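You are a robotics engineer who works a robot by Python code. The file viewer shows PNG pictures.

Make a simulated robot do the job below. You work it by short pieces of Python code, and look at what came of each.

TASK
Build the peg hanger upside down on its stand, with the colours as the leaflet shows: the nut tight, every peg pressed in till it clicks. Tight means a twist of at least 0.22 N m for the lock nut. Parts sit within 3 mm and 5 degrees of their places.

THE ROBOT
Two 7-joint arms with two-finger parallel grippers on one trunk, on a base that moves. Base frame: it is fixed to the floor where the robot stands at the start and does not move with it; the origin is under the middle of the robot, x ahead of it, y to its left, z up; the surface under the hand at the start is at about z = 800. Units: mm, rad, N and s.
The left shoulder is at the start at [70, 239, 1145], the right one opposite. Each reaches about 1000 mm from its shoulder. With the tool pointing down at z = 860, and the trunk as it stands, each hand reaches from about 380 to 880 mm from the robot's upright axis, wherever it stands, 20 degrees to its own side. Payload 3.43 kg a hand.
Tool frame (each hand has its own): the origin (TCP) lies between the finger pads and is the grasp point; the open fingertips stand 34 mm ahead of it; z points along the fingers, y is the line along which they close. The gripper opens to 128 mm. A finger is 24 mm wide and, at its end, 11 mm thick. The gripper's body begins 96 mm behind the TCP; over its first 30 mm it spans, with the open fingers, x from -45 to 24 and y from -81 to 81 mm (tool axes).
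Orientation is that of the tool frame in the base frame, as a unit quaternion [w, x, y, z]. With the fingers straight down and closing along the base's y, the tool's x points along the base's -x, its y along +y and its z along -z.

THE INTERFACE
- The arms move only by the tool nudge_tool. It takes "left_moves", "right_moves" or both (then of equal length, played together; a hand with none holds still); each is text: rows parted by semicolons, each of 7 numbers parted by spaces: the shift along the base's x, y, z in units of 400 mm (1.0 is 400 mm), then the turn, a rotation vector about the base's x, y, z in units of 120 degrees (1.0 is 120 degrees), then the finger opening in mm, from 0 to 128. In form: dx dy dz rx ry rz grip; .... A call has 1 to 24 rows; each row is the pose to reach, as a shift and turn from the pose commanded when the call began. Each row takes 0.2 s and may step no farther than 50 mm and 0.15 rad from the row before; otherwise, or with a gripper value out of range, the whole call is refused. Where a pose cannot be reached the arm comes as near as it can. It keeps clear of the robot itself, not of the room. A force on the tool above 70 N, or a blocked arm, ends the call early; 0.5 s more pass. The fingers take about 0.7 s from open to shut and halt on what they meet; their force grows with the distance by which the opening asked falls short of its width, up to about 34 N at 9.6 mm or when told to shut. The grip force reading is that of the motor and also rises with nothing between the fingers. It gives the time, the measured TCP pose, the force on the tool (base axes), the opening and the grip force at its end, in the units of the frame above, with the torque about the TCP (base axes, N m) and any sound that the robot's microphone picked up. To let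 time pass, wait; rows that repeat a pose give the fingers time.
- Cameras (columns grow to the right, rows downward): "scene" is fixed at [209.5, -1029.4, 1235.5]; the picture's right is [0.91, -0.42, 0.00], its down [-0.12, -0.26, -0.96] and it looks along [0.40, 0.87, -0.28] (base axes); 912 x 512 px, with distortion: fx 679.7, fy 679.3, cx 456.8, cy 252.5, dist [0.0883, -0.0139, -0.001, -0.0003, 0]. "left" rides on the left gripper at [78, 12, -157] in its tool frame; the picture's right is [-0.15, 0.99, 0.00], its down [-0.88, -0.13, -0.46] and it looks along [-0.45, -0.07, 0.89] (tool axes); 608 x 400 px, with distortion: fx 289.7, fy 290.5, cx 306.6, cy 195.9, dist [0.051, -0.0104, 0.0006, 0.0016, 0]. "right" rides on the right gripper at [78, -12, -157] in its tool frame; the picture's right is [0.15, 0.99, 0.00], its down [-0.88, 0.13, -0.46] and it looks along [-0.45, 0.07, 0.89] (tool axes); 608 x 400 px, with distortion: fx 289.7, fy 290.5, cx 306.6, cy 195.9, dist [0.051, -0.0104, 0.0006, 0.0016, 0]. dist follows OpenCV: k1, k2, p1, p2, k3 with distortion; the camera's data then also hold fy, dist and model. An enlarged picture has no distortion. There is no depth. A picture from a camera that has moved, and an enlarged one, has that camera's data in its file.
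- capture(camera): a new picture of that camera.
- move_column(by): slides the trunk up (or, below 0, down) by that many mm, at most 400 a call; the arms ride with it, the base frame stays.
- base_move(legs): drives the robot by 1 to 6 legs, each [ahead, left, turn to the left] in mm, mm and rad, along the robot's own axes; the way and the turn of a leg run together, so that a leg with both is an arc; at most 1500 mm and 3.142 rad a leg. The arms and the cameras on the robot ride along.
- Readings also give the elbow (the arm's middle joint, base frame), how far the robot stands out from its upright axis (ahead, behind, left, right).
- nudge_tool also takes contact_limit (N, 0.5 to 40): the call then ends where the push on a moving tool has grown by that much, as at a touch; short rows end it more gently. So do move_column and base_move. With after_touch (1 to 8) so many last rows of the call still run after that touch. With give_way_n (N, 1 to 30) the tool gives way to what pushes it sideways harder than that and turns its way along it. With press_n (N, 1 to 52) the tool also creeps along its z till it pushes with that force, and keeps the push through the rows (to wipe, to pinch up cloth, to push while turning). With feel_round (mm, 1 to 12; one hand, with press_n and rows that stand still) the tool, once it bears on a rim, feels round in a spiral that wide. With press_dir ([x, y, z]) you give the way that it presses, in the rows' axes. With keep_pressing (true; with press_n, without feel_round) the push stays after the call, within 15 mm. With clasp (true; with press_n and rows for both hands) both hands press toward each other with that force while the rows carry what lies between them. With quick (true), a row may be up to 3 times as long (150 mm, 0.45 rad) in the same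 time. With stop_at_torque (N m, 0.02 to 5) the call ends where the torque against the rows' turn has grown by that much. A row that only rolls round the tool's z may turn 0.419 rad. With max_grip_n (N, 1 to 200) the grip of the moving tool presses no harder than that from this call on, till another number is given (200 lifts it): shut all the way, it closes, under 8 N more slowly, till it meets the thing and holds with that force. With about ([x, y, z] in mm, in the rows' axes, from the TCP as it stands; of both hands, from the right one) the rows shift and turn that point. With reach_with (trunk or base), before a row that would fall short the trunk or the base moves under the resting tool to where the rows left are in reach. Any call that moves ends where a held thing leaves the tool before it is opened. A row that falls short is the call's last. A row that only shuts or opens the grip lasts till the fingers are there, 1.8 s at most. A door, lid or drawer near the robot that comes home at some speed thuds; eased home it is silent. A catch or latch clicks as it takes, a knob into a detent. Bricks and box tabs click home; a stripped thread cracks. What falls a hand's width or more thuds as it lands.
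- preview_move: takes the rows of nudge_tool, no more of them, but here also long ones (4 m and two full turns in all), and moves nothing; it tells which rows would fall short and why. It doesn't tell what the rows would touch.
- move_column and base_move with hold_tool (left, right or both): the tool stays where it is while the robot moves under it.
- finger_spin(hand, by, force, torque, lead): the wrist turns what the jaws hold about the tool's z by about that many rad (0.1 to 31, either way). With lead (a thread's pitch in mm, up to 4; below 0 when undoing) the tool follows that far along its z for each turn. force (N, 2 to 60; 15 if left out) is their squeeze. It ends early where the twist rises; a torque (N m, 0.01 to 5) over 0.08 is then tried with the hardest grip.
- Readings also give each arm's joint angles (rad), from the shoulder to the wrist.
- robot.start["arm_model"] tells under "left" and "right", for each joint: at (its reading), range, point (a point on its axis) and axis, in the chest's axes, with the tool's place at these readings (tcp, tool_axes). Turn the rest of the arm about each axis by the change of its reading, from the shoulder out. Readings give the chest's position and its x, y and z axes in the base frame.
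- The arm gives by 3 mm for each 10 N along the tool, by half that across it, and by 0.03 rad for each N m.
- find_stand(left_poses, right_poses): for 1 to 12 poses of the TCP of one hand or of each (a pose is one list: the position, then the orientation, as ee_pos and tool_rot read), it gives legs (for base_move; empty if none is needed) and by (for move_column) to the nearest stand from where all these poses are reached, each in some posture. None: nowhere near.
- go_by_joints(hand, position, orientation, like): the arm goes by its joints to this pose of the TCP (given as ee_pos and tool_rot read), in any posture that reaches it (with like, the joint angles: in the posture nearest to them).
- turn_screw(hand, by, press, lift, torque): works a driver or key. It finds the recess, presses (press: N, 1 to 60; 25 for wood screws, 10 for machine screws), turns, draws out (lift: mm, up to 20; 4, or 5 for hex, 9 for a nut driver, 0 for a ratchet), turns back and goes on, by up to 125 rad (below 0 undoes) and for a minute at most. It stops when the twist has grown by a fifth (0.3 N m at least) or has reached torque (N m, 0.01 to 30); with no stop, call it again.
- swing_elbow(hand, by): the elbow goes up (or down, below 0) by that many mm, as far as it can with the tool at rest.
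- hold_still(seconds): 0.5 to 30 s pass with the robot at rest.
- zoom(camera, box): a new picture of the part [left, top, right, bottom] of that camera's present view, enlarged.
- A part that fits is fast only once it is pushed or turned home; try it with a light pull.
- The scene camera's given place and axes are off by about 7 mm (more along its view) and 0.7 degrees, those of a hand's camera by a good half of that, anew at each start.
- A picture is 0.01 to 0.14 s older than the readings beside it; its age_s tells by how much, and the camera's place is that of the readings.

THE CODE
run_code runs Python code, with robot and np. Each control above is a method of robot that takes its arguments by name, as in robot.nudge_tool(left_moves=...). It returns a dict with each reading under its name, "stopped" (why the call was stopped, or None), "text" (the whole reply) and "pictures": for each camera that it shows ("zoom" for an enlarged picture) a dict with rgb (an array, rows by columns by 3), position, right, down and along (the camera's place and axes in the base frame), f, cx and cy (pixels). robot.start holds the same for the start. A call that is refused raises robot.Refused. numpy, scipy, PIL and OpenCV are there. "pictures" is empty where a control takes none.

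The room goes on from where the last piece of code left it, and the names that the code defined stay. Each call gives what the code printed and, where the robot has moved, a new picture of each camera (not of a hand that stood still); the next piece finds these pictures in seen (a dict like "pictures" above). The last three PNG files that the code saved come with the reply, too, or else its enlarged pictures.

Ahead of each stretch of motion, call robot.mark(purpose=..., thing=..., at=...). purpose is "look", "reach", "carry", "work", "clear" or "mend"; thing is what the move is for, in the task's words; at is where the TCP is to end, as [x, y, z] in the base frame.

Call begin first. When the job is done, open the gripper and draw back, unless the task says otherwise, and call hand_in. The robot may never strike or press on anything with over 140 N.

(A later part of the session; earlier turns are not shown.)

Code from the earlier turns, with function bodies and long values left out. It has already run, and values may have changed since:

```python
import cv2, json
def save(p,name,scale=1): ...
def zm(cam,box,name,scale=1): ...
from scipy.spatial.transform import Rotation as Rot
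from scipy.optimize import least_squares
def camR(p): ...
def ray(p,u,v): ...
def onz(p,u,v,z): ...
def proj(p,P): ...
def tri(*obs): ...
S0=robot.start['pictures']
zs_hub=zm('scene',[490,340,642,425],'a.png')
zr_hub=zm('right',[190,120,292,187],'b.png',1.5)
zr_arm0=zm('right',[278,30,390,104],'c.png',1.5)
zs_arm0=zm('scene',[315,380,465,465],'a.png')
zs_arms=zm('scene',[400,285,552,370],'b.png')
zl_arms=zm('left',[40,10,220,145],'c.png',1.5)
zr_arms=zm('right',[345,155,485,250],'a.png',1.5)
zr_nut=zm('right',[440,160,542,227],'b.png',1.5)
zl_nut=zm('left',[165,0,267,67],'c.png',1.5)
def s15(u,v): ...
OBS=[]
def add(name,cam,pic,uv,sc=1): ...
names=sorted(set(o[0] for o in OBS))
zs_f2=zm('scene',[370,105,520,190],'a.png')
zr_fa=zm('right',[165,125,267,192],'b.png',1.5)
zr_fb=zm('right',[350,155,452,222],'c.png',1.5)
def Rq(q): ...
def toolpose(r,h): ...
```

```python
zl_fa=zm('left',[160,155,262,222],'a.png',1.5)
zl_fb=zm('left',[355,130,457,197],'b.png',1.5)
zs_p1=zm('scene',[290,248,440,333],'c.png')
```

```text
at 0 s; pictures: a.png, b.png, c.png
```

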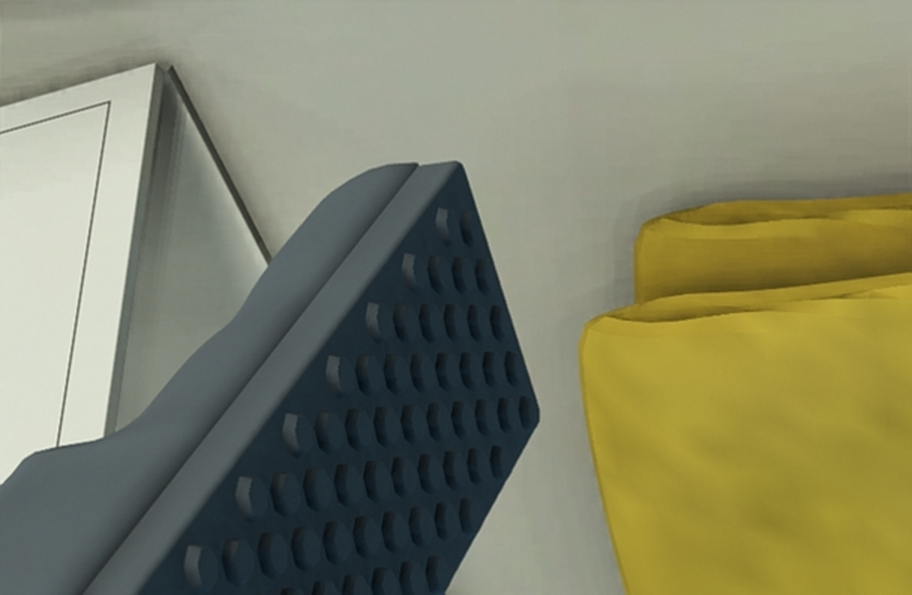

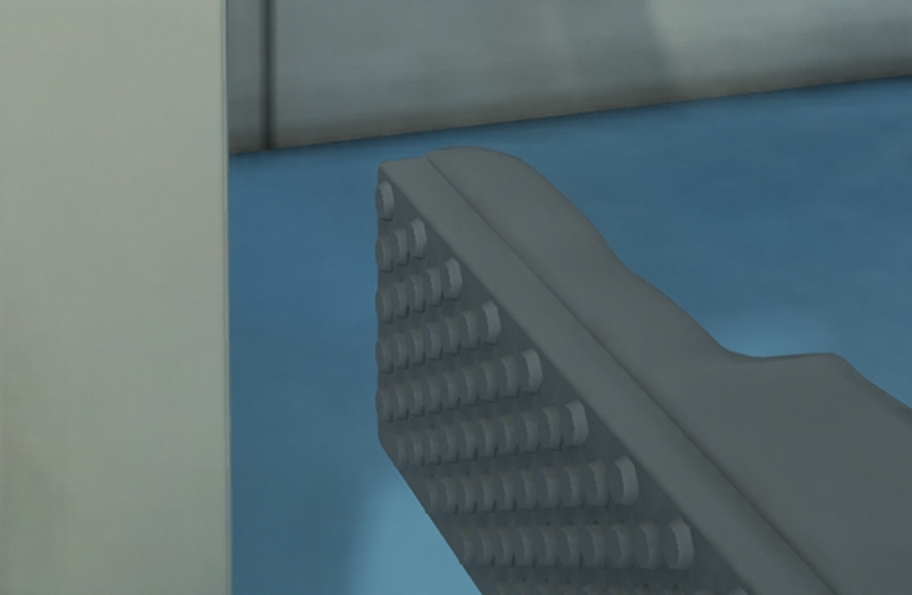

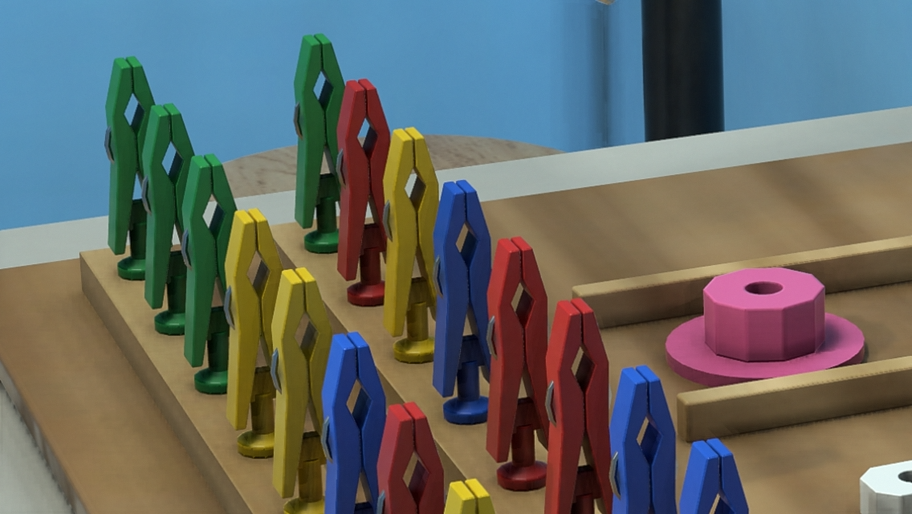

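```python
MOUNT_P={'right':np.array([78,-12,-157.]),'left':np.array([78,12,-157.])}
MOUNT_R={}
for h in ('right','left'):
    p,R=toolpose(robot.start,h); U,_,Vt=np.linalg.svd(R.T@camR(S0[h])); MOUNT_R[h]=U@Vt
def tool_from_cam(pic,h):
    U,_,Vt=np.linalg.svd(camR(pic)); R=U@Vt@MOUNT_R[h].T
    return np.array(pic['position'])-R@MOUNT_P[h],R
CAL={'scene':np.zeros(6),'left':np.zeros(6),'right':np.zeros(6)}
def fix(pic,cam,c=None):
    c=CAL[cam] if c is None else c
    R=camR(pic); q=dict(pic); q['position']=np.array(pic['position'])+R@c[:3]
    R2=R@Rot.from_rotvec(c[3:]).as_matrix(); q['right'],q['down'],q['along']=R2.T; return q
FO=[] # finger obs: hand, toolpose, opening, sx, sy, cam, pic, u, v
def addf(h,hpic,op,sx,sy,cam,pic,uv,sc=1):
    FO.append((h,tool_from_cam(hpic,h),op,sx,sy,cam,pic,(uv[0]+.5)/sc-.5,(uv[1]+.5)/sc-.5))
addf('right',S0['right'],128,1,-1,'right',zr_fa,(460,174),1.5)
addf('right',S0['right'],128,-1,-1,'right',zr_fa,(459,451),1.5)
addf('right',S0['right'],128,1,1,'right',zr_fb,(437,141),1.5)
addf('right',S0['right'],128,-1,1,'right',zr_fb,(356,392),1.5)
addf('left',S0['left'],128,1,-1,'left',zl_fa,(460,161),1.5)
addf('left',S0['left'],128,-1,-1,'left',zl_fa,(541,417),1.5)
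addf('left',S0['left'],128,1,1,'left',zl_fb,(380,163),1.5)
addf('left',S0['left'],128,-1,1,'left',zl_fb,(379,439),1.5)
addf('right',S0['right'],128,1,1,'scene',zs_f2,(224,305))
addf('right',S0['right'],128,-1,1,'scene',zs_f2,(343,298))
addf('right',S0['right'],128,1,-1,'scene',zs_f2,(521,420))
addf('left',S0['left'],128,1,1,'scene',zs_f2,(378,108))
addf('left',S0['left'],128,-1,1,'scene',zs_f2,(448,105))
cams=['scene','left','right']
def BA(verbose=True,groups=None):
    names=sorted(set(o[0] for o in OBS)); idx={n:i for i,n in enumerate(names)}
    X0=np.array([tri(*[(fix(o[2],o[1]),o[3],o[4]) for o in OBS if o[0]==n])[0] for n in names])
    x0=np.concatenate([CAL[c] for c in cams]+[[11.5,0,0],X0.ravel()])
    groups=groups or [[n for n in names if n[0]=='A' and n[2]=='h'],[n for n in names if n[0]=='p']]
    def res(x,det=False):
        C={c:x[6*i:6*i+6] for i,c in enumerate(cams)}; w,e,g=x[18:21]; X=x[21:].reshape(-1,3); r=[];cache={}
        def F(pic,cam):
            if id(pic) not in cache: cache[id(pic)]=fix(pic,cam,C[cam])
            return cache[id(pic)]
        for n,cam,pic,u,v in OBS:
            d=np.linalg.norm(X[idx[n]]-pic['position']); r+=list((proj(F(pic,cam),X[idx[n]])[0]-(u,v))*d/pic['f']/0.25)
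        for h,(p,R),op,sx,sy,cam,pic,u,v in FO:
            P=p+R@np.array([w*sx,(op/2+e)*sy,34+g]); d=np.linalg.norm(P-pic['position'])
            r+=list((proj(F(pic,cam),P)[0]-(u,v))*d/pic['f']/(0.5 if cam=='scene' else 0.2))
        n0=len(r)
        for G in groups:
            zz=np.array([X[idx[n],2] for n in G]); r+=list((zz-zz.mean())/0.1)
        r+=[(w-11.5)/.7,e/.7,g/.7]
        for c in cams:
            k=1 if c=='scene' else .55
            r+=list(C[c][:3]/(5*k))+list(C[c][3:]/(0.009*k))
        return np.array(r)
    s=least_squares(res,x0,x_scale='jac',loss='soft_l1',f_scale=2)
    for i,c in enumerate(cams): CAL[c]=s.x[6*i:6*i+6].copy()
    P={n:s.x[21:].reshape(-1,3)[i] for n,i in idx.items()}
    r=res(s.x)
    if verbose:
        for c in cams: print(c,CAL[c][:3],np.degrees(CAL[c][3:]))
        print('finger',s.x[18:21],'rms',np.sqrt(np.mean(r[:2*len(OBS)]**2))*.25,'finger res',r[2*len(OBS):2*len(OBS)+2*len(FO)])
    return P
P=BA()
for n in P: print(n,P[n])
for h in ('right','left'): print(tool_from_cam(S0[h],h)[0],robot.start[h+'_ee_pos'])
```

```text
scene [ 4.22 -0.66  9.26] [-0.28  0.29  0.21]
left [ 0.5  -2.67 -1.9 ] [ 0.04  0.19 -0.34]
right [ 0.4  -1.11 -5.84] [-0.2  0.1 -0.2]
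finger [11.76  1.07  0.2 ] rms 0.06980681571575993 finger res [ 0.45  0.76 -0.08 -0.42 -0.35 -0.59  0.13 -0.17  0.11 -0.1  -0.15  0.11 -0.26 -0.58  0.34  0.49 -0.21  0.16 -0.27 -0.28  1.27 -0.13  0.08 -0.23
  0.12 -0.58]
A0h0 [ 440.36 -417.81  821.83]
A0h1 [ 438.76 -400.92  821.83]
A0h2 [ 435.84 -370.18  821.84]
A0h3 [ 433.21 -342.27  821.84]
A0h4 [ 430.64 -314.43  821.84]
A0h5 [ 428.04 -286.56  821.84]
A1h0 [ 727.71 -212.47  821.84]
A1h1 [ 710.82 -212.72  821.82]
A1h2 [ 679.79 -213.32  821.83]
A1h3 [ 651.8  -213.75  821.84]
A1h4 [ 623.86 -214.23  821.82]
A1h5 [ 595.89 -214.89  821.83]
A2h0 [ 586.69 -166.45  821.85]
A2h1 [ 603.57 -167.13  821.85]
A2h2 [ 634.6  -168.14  821.84]
A2h3 [ 662.5  -169.02  821.84]
A2h4 [ 690.43 -170.03  821.84]
A2h5 [ 718.44 -170.92  821.83]
A3h0 [ 736.75 -130.84  821.84]
A3h1 [ 719.83 -130.88  821.85]
A3h2 [ 688.79 -131.12  821.85]
A3h3 [ 660.8  -131.45  821.86]
A3h4 [ 632.78 -131.54  821.85]
A3h5 [ 604.86 -131.78  821.84]
nut [611.22 -12.76 831.97]
pNE1 [ 611.46 -454.99  892.29]
pNW0 [ 570.83 -466.34  892.29]
pNW1 [ 559.28 -454.19  892.27]
pSE0 [ 598.57 -495.05  892.28]
pSW0 [ 570.53 -494.55  892.3 ]
pSW1 [ 558.41 -506.1   892.27]
stud [ 584.94 -480.95  905.7 ]
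[ 497.36 -380.24 1153.14] [496.6, -381.1, 1153.9]
[ 729.7    95.51 1133.38] [729.7, 97.0, 1132.0]
at 0 s; pictures: none, as the robot has not moved
```

```python
def Fz(pic,cam,uv,z,sc=1): return onz(fix(pic,cam),(uv[0]+.5)/sc-.5,(uv[1]+.5)/sc-.5,z)
def height(pic,cam,uv,xy,sc=1):
    o,d=ray(fix(pic,cam),(uv[0]+.5)/sc-.5,(uv[1]+.5)/sc-.5); t=np.dot(np.array(xy[:2])-o[:2],d[:2])/np.dot(d[:2],d[:2]); return o+d*t
zt=821.84
c1=Fz(zs_arm0,'scene',(532,446),zt);c2=Fz(zs_arm0,'scene',(633,414),zt); print('arm end',c1,c2,np.linalg.norm(c1-c2),np.linalg.norm((c1+c2)/2-P['A0h0']))
print('arm bottom',height(zs_arm0,'scene',(534,494),c1),height(zs_arm0,'scene',(635,460),c2))
r1=Fz(zs_arm0,'scene',(444,343),zt);r2=Fz(zs_arm0,'scene',(538,314),zt);print('rib',r1,r2,height(zs_arm0,'scene',(444,319),r1))
print('tip',Fz(zr_arm0,'right',(851,286),zt,1.5))
print('hole d',np.linalg.norm(Fz(zs_arm0,'scene',(544,409),zt)-Fz(zs_arm0,'scene',(584,409),zt)),np.linalg.norm(Fz(zs_arm0,'scene',(428,285),zt)-Fz(zs_arm0,'scene',(471.5,285),zt)))
for n,uv in [('pSW1',(349.5,425)),('pSE0',(514,343)),('pNW1',(196.5,287))]: print('pin base',height(zs_hub,'scene',uv,P[n]))
print('pin d',np.linalg.norm(Fz(zs_hub,'scene',(332,405),888)-Fz(zs_hub,'scene',(368,405),888)))
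print('stud d',np.linalg.norm(Fz(zs_hub,'scene',(374,305),890)-Fz(zs_hub,'scene',(429,305),890)),height(zs_hub,'scene',(402,272),P['stud']))
print('hub d',np.linalg.norm(Fz(zs_hub,'scene',(138,322),883)-Fz(zs_hub,'scene',(665,345),883)))
print('nut',np.linalg.norm(Fz(zs_p1,'scene',(704,288),832)-Fz(zs_p1,'scene',(825,288),832)),height(zs_p1,'scene',(765,341),P['nut']),np.linalg.norm(Fz(zs_p1,'scene',(666,343),816)-Fz(zs_p1,'scene',(864,343),816)))
NV=[Fz(zl_nut,'left',uv,832,1.5) for uv in [(379,132),(447,127),(514,169),(549,241),(543,319),(498,369),(431,375),(366,335),(331,265),(335,188)]]
NV=np.array(NV);nc=NV.mean(0);print(nc,np.linalg.norm(NV-nc,axis=1),np.degrees(np.arctan2(*(NV-nc)[:,1::-1].T)))
zs_p2=zm('scene',[315,290,440,395],'a.png')
zr_p1=zm('right',[365,65,500,160],'b.png',1.5)
zr_p2=zm('right',[473,80,608,175],'c.png',1.5)
```

```text
arm end [ 431.02 -426.28  821.84] [ 450.69 -424.56  821.84] 19.744914040242303 7.624778821745098
arm bottom [ 431.13 -426.32  812.21] [ 450.87 -424.62  812.51]
rib [ 428.17 -388.56  821.84] [ 447.13 -386.66  821.84] [ 428.31 -388.61  826.78]
tip [ 426.73 -273.26  821.84]
hole d 7.0855844476203185 8.122301186368494
pin base [ 558.52 -506.18  883.19]
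pin base [ 598.88 -495.27  883.69]
pin base [ 559.32 -454.22  883.73]
pin d 5.990662137127778
stud d 9.538366179675062 [ 584.82 -480.86  893.65]
hub d 91.24430905511284
nut 33.93416172394793 [611.42 -12.84 816.17] 55.69235092479038
[611.42 -12.52 832.  ] [17.13 16.74 16.82 16.89 17.04 17.   16.8  16.87 16.78 16.8 ] [-164.84  159.99  122.72   87.39   50.9    15.53  -20.63  -57.65  -92.75 -128.63]
at 0 s; pictures: a.png, b.png, c.png
```

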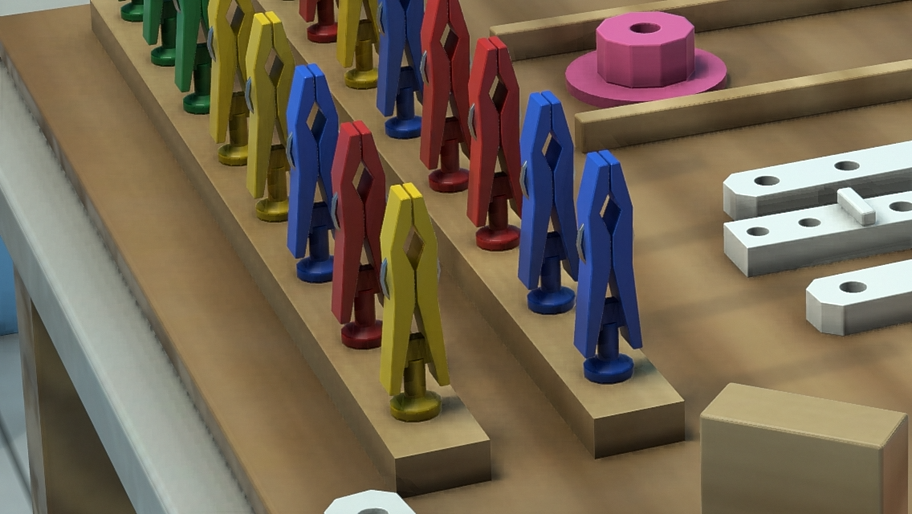

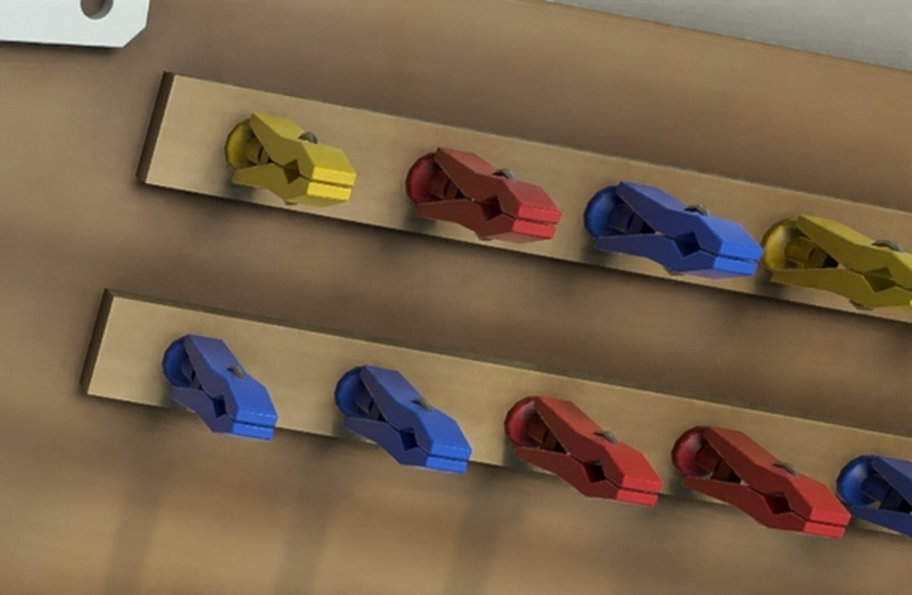

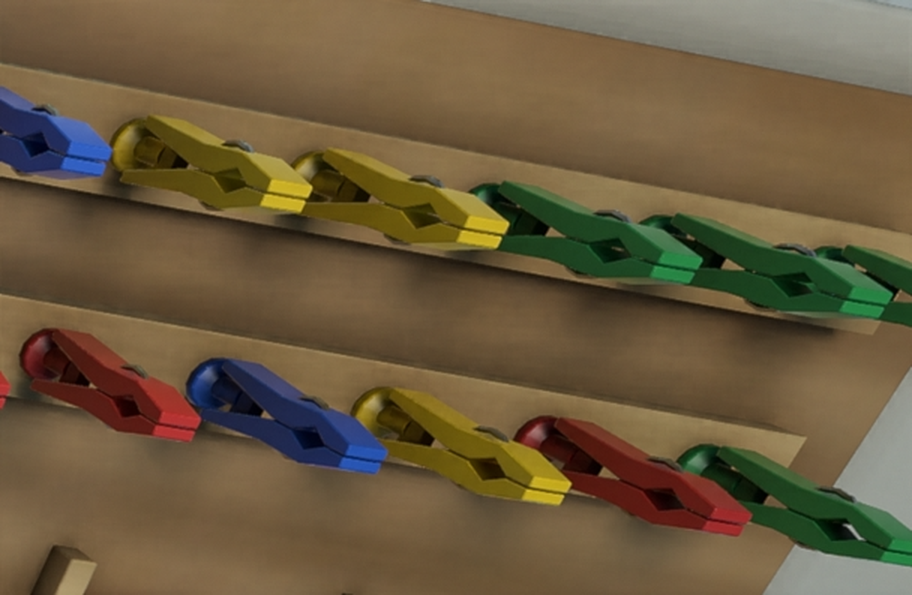

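```python
# row a (near robot): Y R B Y Y G G G ; row b: B B R R B Y R G
for n,s,r in [('ka0',(zs_p2,(404,186)),(zr_p1,(330,185))),('ka1',(zs_p2,(355,123)),(zr_p1,(536,221))),('ka2',(zs_p2,(307,66)),(zr_p1,(738,259))),
 ('ka3',(zs_p2,(265,13)),(zr_p2,(287,196))),('ka4',(zs_p1,(249.5,210)),(zr_p2,(484,232))),('ka5',(zs_p1,(204.5,156)),(zr_p2,(676,268))),('ka6',(zs_p1,(163.5,105)),(zr_p2,(867,301))),
 ('kb0',(zs_p2,(599.5,152)),(zr_p1,(254,425))),('kb1',(zs_p2,(540.5,93)),(zr_p1,(447,458))),('kb2',(zs_p2,(490,38)),(zr_p1,(638,491))),('kb3',(zs_p1,(512,238)),(zr_p1,(826,523))),
 ('kb4',(zs_p1,(456,182)),(zr_p2,(360,459))),('kb5',(zs_p1,(406.5,129)),(zr_p2,(545,491))),('kb6',(zs_p1,(359,81)),(zr_p2,(726,521)))]:
    add(n,'scene',*s); add(n,'right',*r,1.5)
P=BA()
for n in P:
    if n[0] in 'k': print(n,P[n])
zk=np.mean([P[n][2] for n in P if n[0]=='k'])
print('ka7',Fz(zs_p1,'scene',(126,59),zk),'kb7',Fz(zs_p1,'scene',(315,36),zk))
k=P['ka0']
print('collar top/bottom',height(zs_p2,'scene',(416,401),k),height(zs_p2,'scene',(416,410),k),'legs',height(zs_p2,'scene',(416,388),k),'spring',height(zs_p2,'scene',(410,268),k),'diamond',height(zs_p2,'scene',(410,245),k))
print('collar d',np.linalg.norm(Fz(zs_p2,'scene',(391,403),826)-Fz(zs_p2,'scene',(441,403),826)))
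c=tri((fix(zs_p2,'scene'),396,458),(fix(zr_p1,'right'),*s15(174,74)));print('rack corner',c)
c=tri((fix(zs_p2,'scene'),490,441),(fix(zr_p1,'right'),*s15(147,183)));print('rack corner',c)
print('tip', Fz(zr_p1,'right',(313,166),zk,1.5),Fz(zr_p1,'right',(355,174),zk,1.5),Fz(zr_p1,'right',(348,200),zk,1.5))
zs_b=zm('scene',[410,335,720,512],'a.png')
zr_b=zm('right',[150,55,345,230],'b.png',1.5)
```

```text
scene [ 4.82 -0.49 10.49] [-0.25  0.27  0.2 ]
left [ 0.5  -2.67 -2.05] [ 0.04  0.19 -0.37]
right [ 0.4  -1.41 -6.04] [-0.28  0.1  -0.24]
finger [11.77  1.11  0.18] rms 0.11141239632545583 finger res [ 0.43  0.76 -0.15 -0.52 -0.48 -0.08 -0.12  0.21  0.13 -0.34 -0.2  -0.14 -0.18 -0.36  0.35  0.69 -0.94  0.11 -0.91 -0.32  0.67 -0.17 -0.05  0.11
  0.05 -0.23]
ka0 [ 454.69 -240.67  889.66]
ka1 [ 455.44 -193.01  889.86]
ka2 [ 456.24 -145.03  889.78]
ka3 [457.04 -97.55 890.12]
ka4 [458.   -49.94 890.22]
ka5 [458.87  -2.44 890.11]
ka6 [459.33  44.77 890.48]
kb0 [ 509.09 -241.61  890.05]
kb1 [ 509.77 -194.21  890.03]
kb2 [ 510.87 -146.59  890.16]
kb3 [511.53 -99.07 890.39]
kb4 [512.39 -51.94 890.37]
kb5 [513.41  -4.03 890.43]
kb6 [514.05  43.59 890.3 ]
ka7 [460.49  92.5  890.14] kb7 [515.16  91.51 890.14]
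collar top/bottom [ 455.04 -240.77  827.57] [ 454.95 -240.74  824.93] legs [ 455.19 -240.82  831.39] spring [ 454.97 -240.75  866.26] diamond [ 455.21 -240.83  872.84]
collar d 13.40480587297685
rack corner (array([ 441.64, -264.17,  824.73]), [0.2674645502136385, 0.26746455021363963])
rack corner (array([ 467.72, -263.53,  823.59]), [0.0985724787975751, 0.09857247879776422])
tip [ 451.61 -245.84  890.14] [ 451.83 -236.18  890.14] [ 457.36 -235.96  890.14]
at 0 s; pictures: a.png, b.png
```

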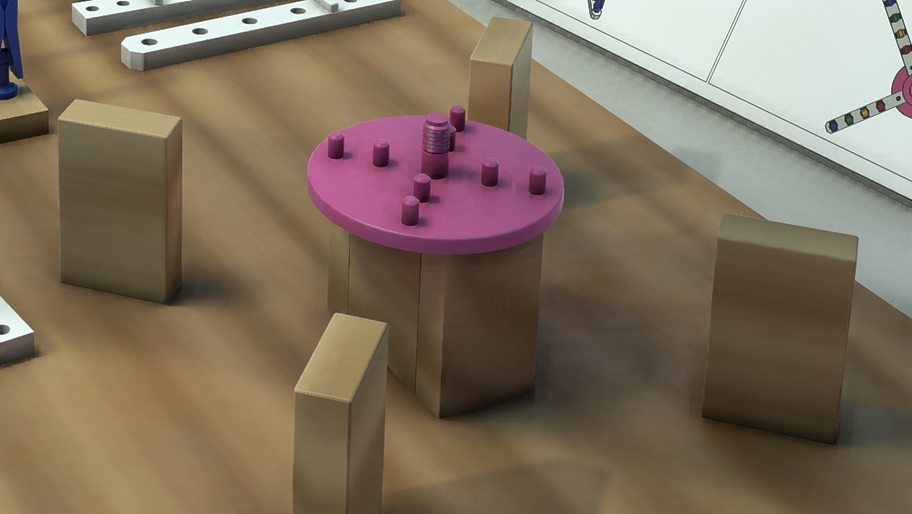

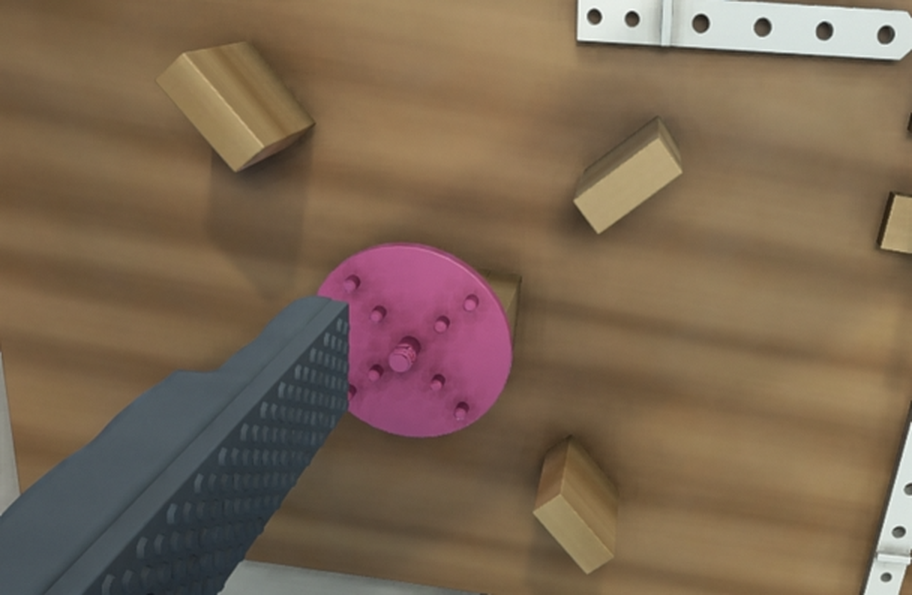

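```python
sb=fix(zs_b,'scene');rb=fix(zr_b,'right')
for s,r in [((59,120),(574,200)),((74,99),(659,137)),((181,117),(599,234)),((166,139),(574,200)),((296,391),(156,80)),((335,313),(184,54)),((470,63),(534,512)),((515,65),(591,575))]:
    print(tri((sb,*s),(rb,*s15(*r))))
for nm,L in [('NW',[(574,200),(659,137),(683,172),(599,234)]),('NE',[(534,512),(556,494),(613,557),(591,575)])]:
    Q=np.array([Fz(zr_b,'right',uv,883,1.5) for uv in L]);print(nm,Q.mean(0),np.linalg.norm(Q.mean(0)[:2]-P['stud'][:2]),Q.round(1).tolist())
for nm,L in [('NW',[(59,120),(74,99),(181,117),(166,139)]),('SW',[(296,391),(335,313),(388,323),(351,402)]),('SE',[(721,232),(724,213),(857,237),(855,257)])]:
    Q=np.array([Fz(zs_b,'scene',uv,883) for uv in L]);print(nm,Q.mean(0),np.linalg.norm(Q.mean(0)[:2]-P['stud'][:2]),Q.round(1).tolist())
for n in P:
    if n[0]=='p' or n=='stud': d=P[n]-P['stud']; print(n,P[n],np.linalg.norm(d[:2]),np.degrees(np.arctan2(d[1],d[0])))
print(json.dumps(robot.start['arm_model']['right'],default=lambda a:np.array(a).tolist()))
print(json.dumps(robot.start['arm_model']['left'],default=lambda a:np.array(a).tolist()))
# leaflet position
print(tri((fix(S0['scene'],'scene'),552,319),(fix(S0['right'],'right'),*[392,257])))
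print(Fz(S0['scene'],'scene',(552,319),801),Fz(S0['scene'],'scene',(797,440),801),Fz(S0['right'],'right',(203,256),801))
```

```text
(array([ 487.98, -408.87,  898.3 ]), [18.351839435042976, 18.35183943504301])
(array([ 481.04, -384.22,  891.11]), [3.8146458074710896, 3.8146458074711203])
(array([ 521.84, -402.33,  883.79]), [0.12751579889118922, 0.12751579889133074])
(array([ 509.41, -414.72,  883.03]), [0.0090112553042294, 0.009011255304381858])
(array([ 479.62, -581.61,  888.48]), [7.293227246240673, 7.293227246240687])
(array([ 481.17, -570.94,  902.81]), [8.576673270706898, 8.576673270706998])
(array([ 652.22, -414.38,  889.02]), [7.301066378847355, 7.301066378847427])
(array([ 698.6 , -382.12,  865.42]), [7.8752019064243175, 7.875201906424243])
NW [ 500.28 -392.66  883.  ] 122.41053256636816 [[509.4, -414.7, 883.0], [478.6, -382.8, 883.0], [491.0, -370.7, 883.0], [522.2, -402.4, 883.0]]
NE [ 673.89 -396.03  883.  ] 122.77293841877437 [[663.7, -417.1, 883.0], [652.0, -407.4, 883.0], [683.7, -375.0, 883.0], [696.2, -384.7, 883.0]]
NW [ 500.58 -392.1   883.  ] 122.60169531880247 [[479.2, -383.4, 883.0], [491.3, -369.4, 883.0], [522.4, -400.9, 883.0], [509.4, -414.7, 883.0]]
SW [ 497.37 -565.29  883.  ] 121.78512176090406 [[475.5, -575.1, 883.0], [507.2, -543.6, 883.0], [519.4, -555.7, 883.0], [487.5, -586.8, 883.0]]
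SE [ 671.2  -567.28  883.  ] 121.95063507466412 [[651.6, -556.2, 883.0], [661.1, -546.5, 883.0], [691.1, -578.4, 883.0], [681.0, -588.0, 883.0]]
pNE1 [ 611.65 -454.89  892.7 ] 37.11006820492023 44.420740322913105
pNW0 [ 571.04 -466.27  892.7 ] 20.296564757486294 134.02664526302536
pNW1 [ 559.49 -454.15  892.68] 37.04083220461397 133.8295023793798
pSE0 [ 598.78 -494.94  892.69] 19.58985980142437 -45.91123181568951
pSW0 [ 570.75 -494.46  892.7 ] 19.79801664517653 -136.6336718273159
pSW1 [ 558.64 -506.02  892.68] 36.53798070596001 -136.49544650987661
stud [ 585.15 -480.87  906.08] 0.0 0.0
{"at": [1.94936, 1.0664, -1.36328, 1.88478, -1.20428, 2.01149, -2.22093], "range": [[-1.15192, 2.96706], [-0.40143, 2.56563], [-2.56563, 2.56563], [0.03491, 2.51327], [-2.86234, 2.86234], [-2.00713, 2.00713], [-3.00197, 3.00197]], "point": [[65.0, -161.7, 0.9], [65.0, -237.9, 1.0], [122.6, -350.4, 24.3], [280.4, -597.4, 95.5], [360.2, -542.1, 152.5], [484.8, -377.2, 250.8], [485.2, -377.3, 195.8]], "axis": [[0.0, -1.0, 0.0014], [0.3736, -0.0013, -0.9276], [0.4482, -0.8753, 0.1817], [-0.5329, -0.0984, 0.8404], [0.5441, 0.7208, 0.4294], [-0.796, 0.6053, -0.0074], [0.0078, -0.0019, -1.0]], "slides": [false, false, false, false, false, false, false], "tcp": [486.6, -377.6, 14.8], "tool_axes": [[-1.0, 0.0, -0.0078], [0.0, 1.0, -0.0019], [0.0078, -0.0019, -1.0]]}
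{"at": [1.74306, 0.19844, -1.18054, 0.98663, 1.47515, -2.01428, 0.79971], "range": [[-1.15192, 2.96706], [-0.40143, 2.56563], [-2.56563, 2.56563], [0.03491, 2.51327], [-2.86234, 2.86234], [-2.00713, 2.00713], [-3.00197, 3.00197]], "point": [[65.0, 164.9, 0.4], [65.0, 241.0, 0.3], [189.0, 266.4, 22.4], [482.2, 295.9, 87.3], [573.9, 247.9, 131.5], [717.2, 99.8, 231.0], [717.6, 99.8, 176.0]], "axis": [[0.0, -1.0, 0.0014], [-0.1756, 0.0013, 0.9845], [-0.9651, -0.1973, -0.1719], [0.2362, -0.3742, -0.8968], [-0.6263, 0.647, -0.4349], [-0.717, -0.6971, -0.0046], [-0.0078, 0.0015, 1.0]], "slides": [false, false, false, false, false, false, false], "tcp": [719.0, 99.5, -5.0], "tool_axes": [[-1.0, -0.0001, -0.0078], [-0.0001, 1.0, -0.0015], [0.0078, -0.0015, -1.0]]}
(array([ 796.08, -146.36,  806.93]), [0.8853666098020968, 0.8853666098019729])
[ 805.42 -133.61  801.  ] [ 860.85 -553.82  801.  ] [ 860.54 -558.23  801.  ]
at 0 s; pictures: none, as the robot has not moved
```

```python
R0=np.diag([-1.,1,-1])
def Ryaw(psi): return Rot.from_euler('z',psi,degrees=True).as_matrix()@R0
def yaw_of(R): return np.degrees(np.arctan2(-R[1,0],-R[0,0]))
def dirv(a): return np.array([np.cos(np.radians(a)),np.sin(np.radians(a)),0])
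HUB=np.array([585.0,-480.7,883.5]); HA=43.9
def rowtxt(rows): return '; '.join(' '.join(f'{v:.6f}' for v in list(np.array(d)/400)+list(np.array(rv)/np.radians(120)))+f' {g:.1f}' for d,rv,g in rows)
p0=np.array(robot.start['right_ee_pos'])
def prev(seq,p0=p0,y0=0):
    rows=[(np.array(p)-p0,[0,0,np.radians(y-y0)],30) for p,y in seq]
    r=robot.preview_move(right_moves=rowtxt(rows)); print(r['text']); return r
r=prev([([434,-365,900],-84.6),([434,-365,848],-84.6),([434,-365,960],-84.6),(HUB+70*dirv(134)+[0,0,36],-46)])
print(r.keys())
r=prev([([680,-213,900],1),([680,-213,848],1),([680,-213,960],1),(HUB+70*dirv(224)+[0,0,36],44)])
for a in (134,-46):
  for rr in (68,152):
    r=prev([([510,-100,900],-1),([510,-100,1000],-1),(HUB+rr*dirv(a)+[0,0,160],44),(HUB+rr*dirv(a)+[0,0,85],44)])
r=prev([([611,-13,950],0),([611,-13,851],0)])
r=prev([([515,92,980],0),([515,92,900],0),([460,92,900],0)])
```

```text
every row is in reach
dict_keys(['stopped', 'text', 'every row is in reach', 'pictures'])
right hand would fall short: row 4 (row 4: joint 7 at its end (1 is at the shoulder); short by 108.0 mm and 0.244 rad; another posture of the arm reaches the last pose; with reach_with the robot looks for a place from which the rows are in reach)
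right hand would fall short: row 3, 4 (row 3: joint 7 at its end (1 is at the shoulder); short by 32.0 mm and 0.07 rad; another posture of the arm reaches the last pose; with reach_with the robot looks for a place from which the rows are in reach)
every row is in reach
right hand would fall short: row 3, 4 (row 3: joint 7 at its end (1 is at the shoulder); short by 123.0 mm and 0.209 rad; another posture of the arm reaches the last pose; with reach_with the robot looks for a place from which the rows are in reach)
right hand would fall short: row 3, 4 (row 3: joint 7 at its end (1 is at the shoulder); short by 189.0 mm and 0.279 rad; another posture of the arm reaches the last pose; with reach_with the robot looks for a place from which the rows are in reach)
every row is in reach
every row is in reach
at 0 s; pictures: scene
```

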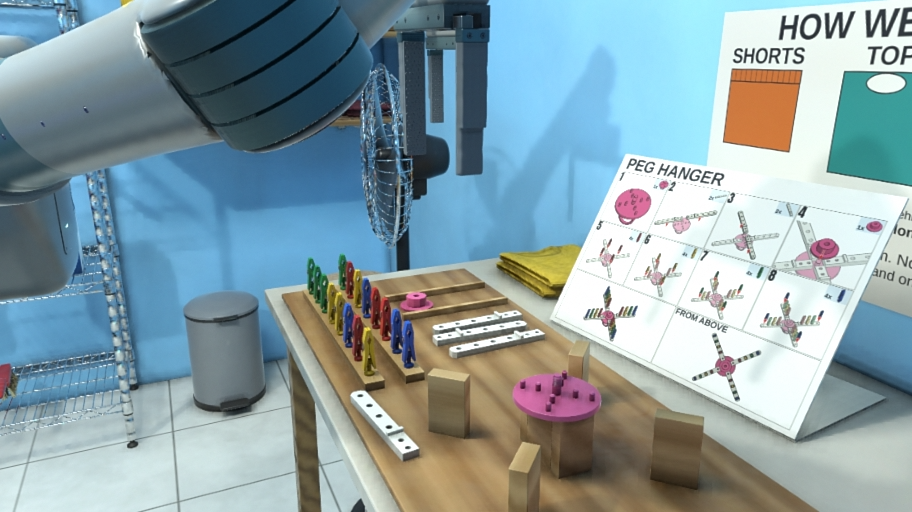

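```python
LAST={'r':robot.start}
LOG=[]
def cur():
    r=LAST['r']; 
    pic=r['pictures'].get('right') if r.get('pictures') else None
    if pic is None: pic=robot.capture(camera='right')['pictures']['right']; r.setdefault('pictures',{})['right']=pic
    return tool_from_cam(pic,'right')
def brief(r):
    LAST['r']=r; p,R=cur(); pr,Rr=toolpose(r,'right'); LOG.append((r['t'],p,R,pr,Rr))
    extra=[l for l in r['text'].split('\n') if not l.startswith(('left_','right_','t:','trunk travel','robot x','stands out','chest '))]
    print(f"t={r['t']} cam-tcp {p} read {pr} yaw {yaw_of(R):.2f} zaxis {(R[:2,2]*1000).round(1)}mrad F {r['right_force']} T {r['right_wrist_torque']} open {r['right_opening']} gf {r['right_finger_force']} stop {r['stopped']}",extra)
    return r
def smooth_path(pts,rad):
    pts=[np.array(p,float) for p in pts]; out=[pts[0]]
    for i in range(1,len(pts)-1):
        a,b,c=pts[i-1],pts[i],pts[i+1]; la,lc=np.linalg.norm(b-a),np.linalg.norm(c-b)
        ra=min(rad,la*(0.5 if i>1 else 0.7)); rc=min(rad,lc*(0.5 if i<len(pts)-2 else 0.7))
        A=b+(a-b)/la*ra; C=b+(c-b)/lc*rc
        for t in np.linspace(0,1,21): out.append((1-t)**2*A+2*t*(1-t)*b+t*t*C)
    out.append(pts[-1]); return np.array(out)
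def sstep(x): x=np.clip(x,0,1); return x*x*(3-2*x)
def plan(vias,yaw,g0,g1,rad=60,vmax=44,turn=(0,1),gspan=(0,1),Rt=None,nmin=2,start=None):
    p,R=start or cur(); path=smooth_path([p]+list(vias),rad)
    s=np.r_[0,np.cumsum(np.linalg.norm(np.diff(path,axis=0),axis=1))]; L=s[-1]
    Rt=Ryaw(yaw) if Rt is None else Rt
    rv=Rot.from_matrix(Rt@R.T).as_rotvec()
    for N in range(nmin,25):
        t=np.arange(1,N+1)/N; a=min(0.3,2.5/N)
        f=np.where(t<a,t*t/(2*a),np.where(t>1-a,(1-a)-(1-t)**2/(2*a),t-a/2))/(1-a)
        Q=np.stack([np.interp(f*L,s,path[:,k]) for k in range(3)],1)
        w=np.clip((f-turn[0])/(turn[1]-turn[0]),0,1); w=0.6*w+0.4*sstep(w)
        st=np.linalg.norm(np.diff(np.vstack([p,Q]),axis=0),axis=1).max(); sr=np.diff(np.r_[0,w]).max()*np.linalg.norm(rv)
        if st<=vmax and sr<=0.145: break
    assert st<=49.5 and sr<=0.149,(st,sr)
    g=g0+(g1-g0)*np.clip((f-gspan[0])/(gspan[1]-gspan[0]),0,1)
    return [(Q[i]-p,rv*w[i],g[i]) for i in range(N)]
def run(rows,**k): return brief(robot.nudge_tool(right_moves=rowtxt(rows),**k))
def mark(purpose,thing,at): robot.mark(purpose=purpose,thing=thing,at=[float(round(v,1)) for v in at])
def arm_frame(a,P_=None):
    P_=P_ or P; H=np.array([P_[f'{a}h{i}'] for i in range(6)]); rr=np.array([20,37,68,96,124,152.])
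    A=np.c_[np.ones(6),rr]; c=np.linalg.lstsq(A,H,rcond=None)[0]; d=c[1]/np.linalg.norm(c[1]); o=H.mean(0)-d*rr.mean()
    return o,d,np.degrees(np.arctan2(d[1],d[0]))
RG=70
o,d,ang=arm_frame('A1'); G=o+d*RG; print(G,ang)
tgt=np.array([G[0],G[1],878.])
mark('reach','arm',[G[0],G[1],848])
r=run(plan([tgt+[0,0,90],tgt],ang+180,128,34,rad=120,gspan=(0.1,0.8)))
def zoom_at(cam,X,w=102,name=None,sc=None):
    base=S0['scene'] if cam=='scene' else LAST['r']['pictures'][cam]
    u,v=proj(fix(base,cam),X)[0]; W,H=(912,512) if cam=='scene' else (608,400); h=w*H/W
    l=min(max(u-w/2,0),W-w); t=min(max(v-h/2,0),H-h)
    z=robot.zoom(camera=cam,box=[int(round(l)),int(round(t)),int(round(l+w)),int(round(t+h))])['pictures']['zoom']
    if name: save(z,name,sc or (1 if cam=='scene' else 1.5))
    return z
z1=zoom_at('right',G,400,'a.png')
z2=zoom_at('scene',G+[0,0,15],152,'b.png')
```

```text
[ 677.95 -213.27  822.3 ] -178.91612149568834
t=3.7 cam-tcp [ 676.   -212.53  878.73] read [ 676.2 -213.7  879.9] yaw 1.25 zaxis [-1.4  3. ]mrad F [0.0, 0.2, 0.5] T [0.0, 0.01, 0.06] open 34.3 gf 0.0 stop None ["right joints allow a turn about the tool's z of: [5.236, -0.698]"]
at 4 s; pictures: scene, right, a.png, b.png
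```

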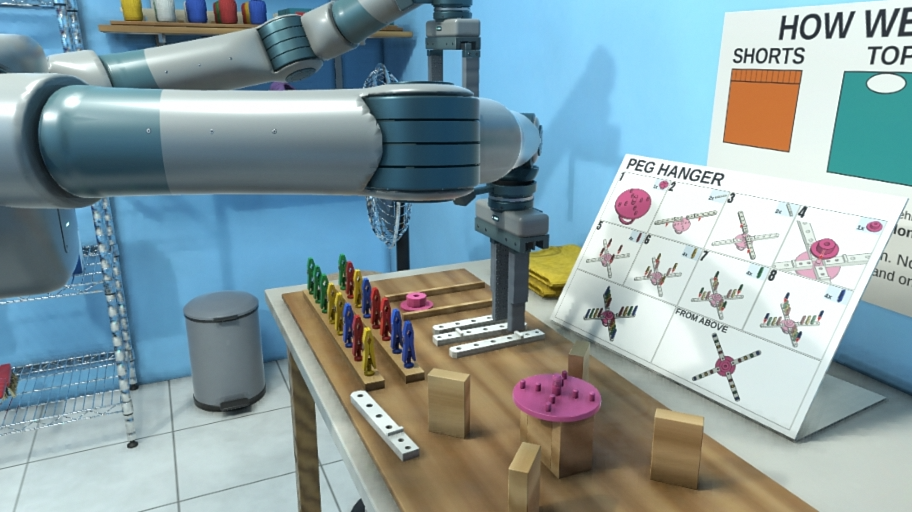

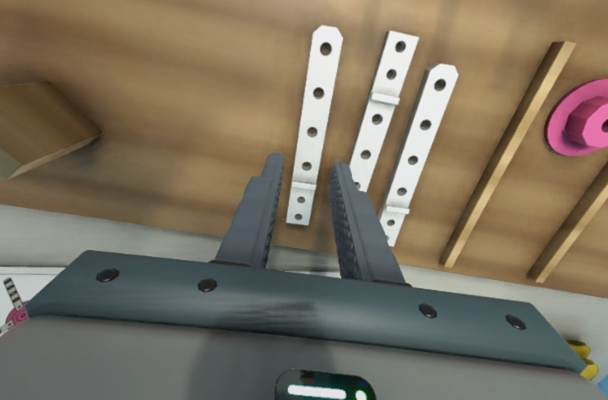

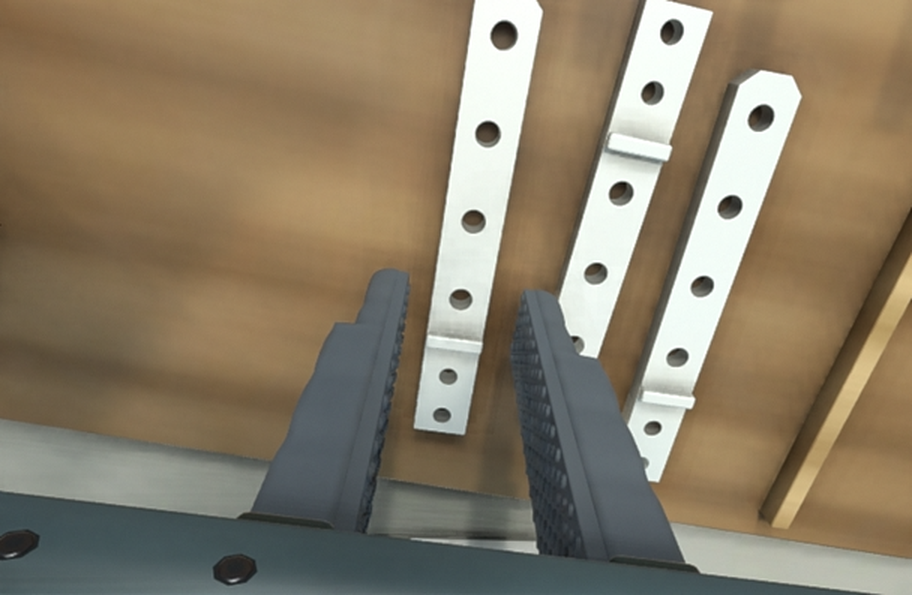

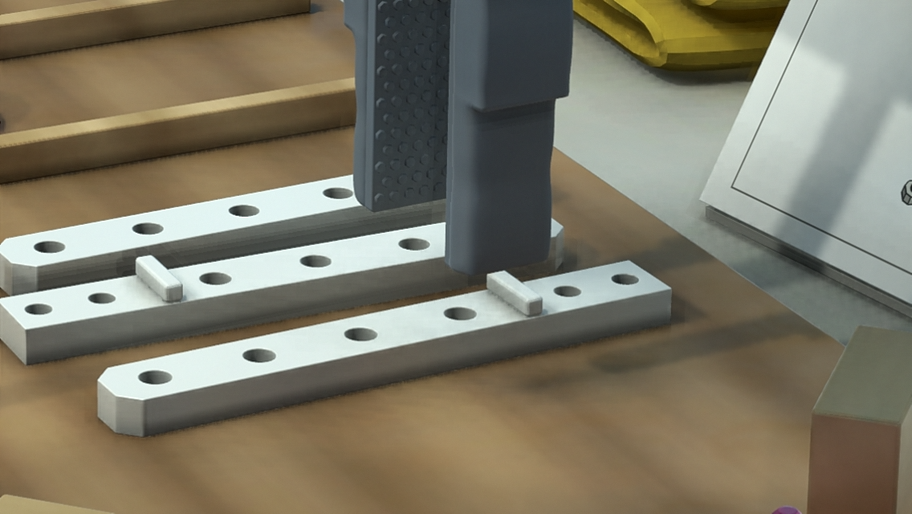

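```python
from scipy.ndimage import map_coordinates,gaussian_filter
def gray(pic): return gaussian_filter(pic['rgb'].astype(float).mean(2),0.6)
def fit_circle(pic,cam,X,rad,search=3.0,G_=None,ex=np.array([1.,0,0]),ey=np.array([0,1.,0]),angs=None):
    F=fix(pic,cam); G_=gray(pic) if G_ is None else G_
    th=np.radians(np.arange(0,360,7.5) if angs is None else angs); U=np.outer(np.cos(th),ex)+np.outer(np.sin(th),ey)
    def samp(Q):
        uv=proj(F,Q.reshape(-1,3)); return map_coordinates(G_,[uv[:,1],uv[:,0]],order=1,mode='nearest').reshape(Q.shape[:-1])
    X=np.array(X,float); g=np.arange(-search,search+.01,0.25); gx,gy=np.meshgrid(g,g); C=X+gx.reshape(-1,1)*ex+gy.reshape(-1,1)*ey
    sc=np.clip(samp(C[:,None]+U*(rad+.6))-samp(C[:,None]+U*(rad-.6)),-20,60).mean(1); X=C[np.argmax(sc)]
    for it in range(2):
        rr=np.arange(-1,1.001,0.05)+rad; prof=samp(X+U[:,None]*rr[None,:,None]); d=np.clip(np.gradient(prof,axis=1),0,None)**2
        w=d.sum(1); re=(d*rr).sum(1)/(w+1e-9); w=np.minimum(np.sqrt(w)/np.median(np.sqrt(w)),1)
        s=least_squares(lambda x:w*(re-x[0]*np.cos(th)-x[1]*np.sin(th)-x[2]),[0,0,rad],loss='soft_l1',f_scale=0.08)
        X=X+s.x[0]*ex+s.x[1]*ey
    return X,s.x[2],np.sqrt(np.mean(s.fun**2)),sc.max()
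HR=[3.5,3.5,4,4,4,4]
def meas_holes(names,Xs,rads,add_obs=True,w=102,cam='right',search=3.0):
    out={}
    for n,X,rad in zip(names,Xs,rads):
        z=zoom_at(cam,X,w if cam!='scene' else 152); Y,r_,e,sc=fit_circle(z,cam,X,rad,search); out[n]=Y
        print(n,Y,'d',(Y-X)[:2],f'r {r_:.2f} e {e:.2f} sc {sc:.0f}')
        if add_obs and sc>25 and e<0.25: u,v=proj(fix(z,cam),Y)[0]; OBS.append((n,cam,z,u,v))
    return out
L=[f'A1h{i}' for i in range(6)]+['A2h0','A2h1','A2h2','A2h3','A3h5','A3h4','A3h3','A3h2']
m=meas_holes(L,[P[n] for n in L],[HR[int(n[-1])] for n in L])
p,R=cur()
for sx in (1,-1):
  for sy in (1,-1): print(sx,sy,proj(fix(z2,'scene'),p+R@np.array([11.77*sx,(17.15+1.1)*sy,34.2])),proj(fix(z1,'right'),p+R@np.array([11.77*sx,(17.15+1.1)*sy,34.2]))*1.5+.25)
zf=zoom_at('right',p+R@np.array([0,0,34]),120,'a.png')
q=robot.capture(camera='right')['pictures']['right'];print(q['position'],LAST['r']['pictures']['right']['position'],zf['position'],q['along'])
```

```text
A1h0 [ 727.17 -211.17  822.31] d [-0.65  1.19] r 3.42 e 0.03 sc 60
A1h1 [ 710.18 -211.5   822.3 ] d [-0.75  1.13] r 3.45 e 0.03 sc 60
A1h2 [ 679.19 -212.08  822.3 ] d [-0.73  1.16] r 4.03 e 0.02 sc 60
A1h3 [ 651.2  -212.64  822.31] d [-0.74  1.07] r 4.02 e 0.02 sc 60
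A1h4 [ 623.19 -213.2   822.29] d [-0.83  1.02] r 3.95 e 0.04 sc 60
A1h5 [ 595.28 -213.76  822.3 ] d [-0.78  1.13] r 3.93 e 0.02 sc 60
A2h0 [ 585.97 -165.41  822.31] d [-0.88  1.08] r 3.44 e 0.03 sc 60
A2h1 [ 602.89 -165.95  822.32] d [-0.85  1.21] r 3.43 e 0.03 sc 60
A2h2 [ 633.89 -166.97  822.31] d [-0.85  1.18] r 4.02 e 0.03 sc 60
A2h3 [ 661.83 -167.89  822.31] d [-0.79  1.11] r 4.02 e 0.02 sc 60
A3h5 [ 604.12 -130.68  822.31] d [-0.87  1.13] r 4.03 e 0.02 sc 60
A3h4 [ 632.1  -130.42  822.32] d [-0.81  1.14] r 4.03 e 0.02 sc 60
A3h3 [ 660.09 -130.17  822.33] d [-0.81  1.28] r 4.03 e 0.02 sc 60
A3h2 [ 688.12 -129.9   822.32] d [-0.77  1.19] r 4.03 e 0.02 sc 60
1 1 [[367.5  213.95]] [[524.85 289.74]]
1 -1 [[441.99 266.79]] [[408.91 273.11]]
-1 1 [[449.91 197.9 ]] [[511.07 356.35]]
-1 -1 [[526.27 249.7 ]] [[400.72 341.29]]
[ 598.5 -226.7 1035.8] [ 598.5 -226.7 1035.8] [ 598.5 -226.7 1035.8] [ 0.45  0.08 -0.89]
at 4 s; pictures: a.png
```

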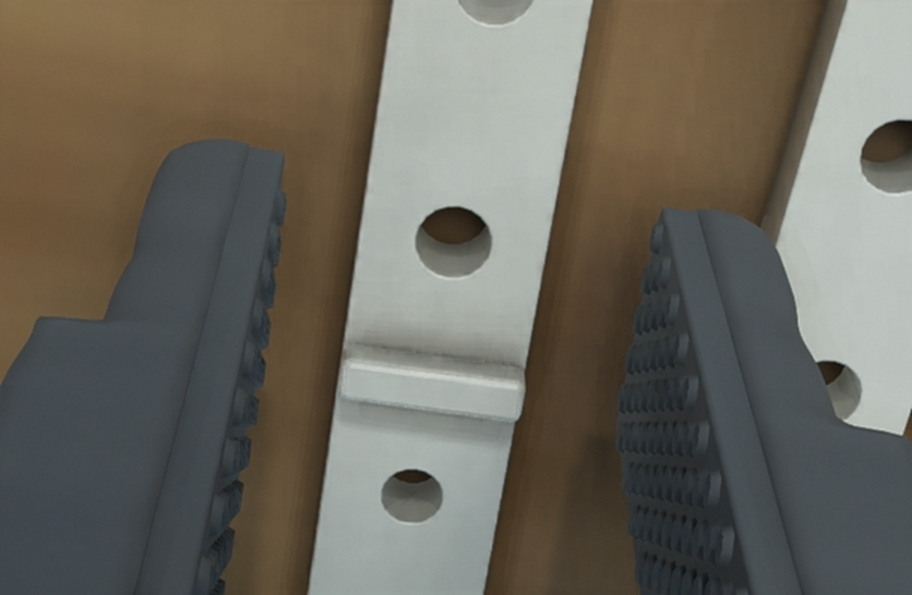

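```python
o,d,ang=arm_frame('A1',m); G=o+d*RG; G[2]=848.1
p,R=cur(); 
# keep the close-view points out of the joint fit until per-view noise is modelled
OBS_close=[o_ for o_ in OBS if np.linalg.norm(o_[2]['position']-zf['position'])<0.01]
OBS=[o_ for o_ in OBS if np.linalg.norm(o_[2]['position']-zf['position'])>=0.01]
mark('reach','arm',G)
rows=plan([G],ang+180,34,34,vmax=14)
rows+= [(rows[-1][0],rows[-1][1],34),(rows[-1][0],rows[-1][1],8)]
r=run(rows)
def inhand(hs,ztop=24.3+1.4,RGs=None,sgn=1,search=3.0):
    # sgn=+1: hub end away from camera (tool -x)
    p,R=cur(); rr=np.array([20,37,68,96,124,152.]); out=[];rs=[]
    for i in hs:
        X=p+R@np.array([sgn*(rr[i]-RG),0,ztop]); z=zoom_at('right',X)
        Y,r_,e,sc=fit_circle(z,'right',X,HR[i],search,ex=R[:,0],ey=R[:,1]); t=R.T@(Y-p); print(i,t,f'r {r_:.2f} e {e:.2f} sc {sc:.0f}')
        if sc>25 and e<.15: out.append(t);rs.append(rr[i])
    return np.array(out),np.array(rs)
T,rs=inhand([0,1,2,3,4,5])
z2=zoom_at('scene',G+[0,0,-25],152,'b.png')
```

```text
t=5.4 cam-tcp [ 677.6  -211.28  849.99] read [ 677.8 -213.1  849.8] yaw 0.72 zaxis [2.2 0.9]mrad F [0.2, 0.5, -0.3] T [-0.01, 0.02, -0.02] open 19.1 gf 34.3 stop None ["right joints allow a turn about the tool's z of: [5.236, -0.698]"]
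0 [-48.67  -0.12  25.7 ] r 3.38 e 0.03 sc 60
1 [-31.82  -0.14  25.7 ] r 3.42 e 0.03 sc 52
2 [-1.08 -0.24 25.7 ] r 4.03 e 0.02 sc 48
3 [26.75 -0.34 25.7 ] r 3.99 e 0.03 sc 60
4 [54.58 -0.46 25.7 ] r 3.94 e 0.04 sc 60
5 [82.34 -0.64 25.7 ] r 3.90 e 0.02 sc 60
at 5 s; pictures: scene, right, b.png
```

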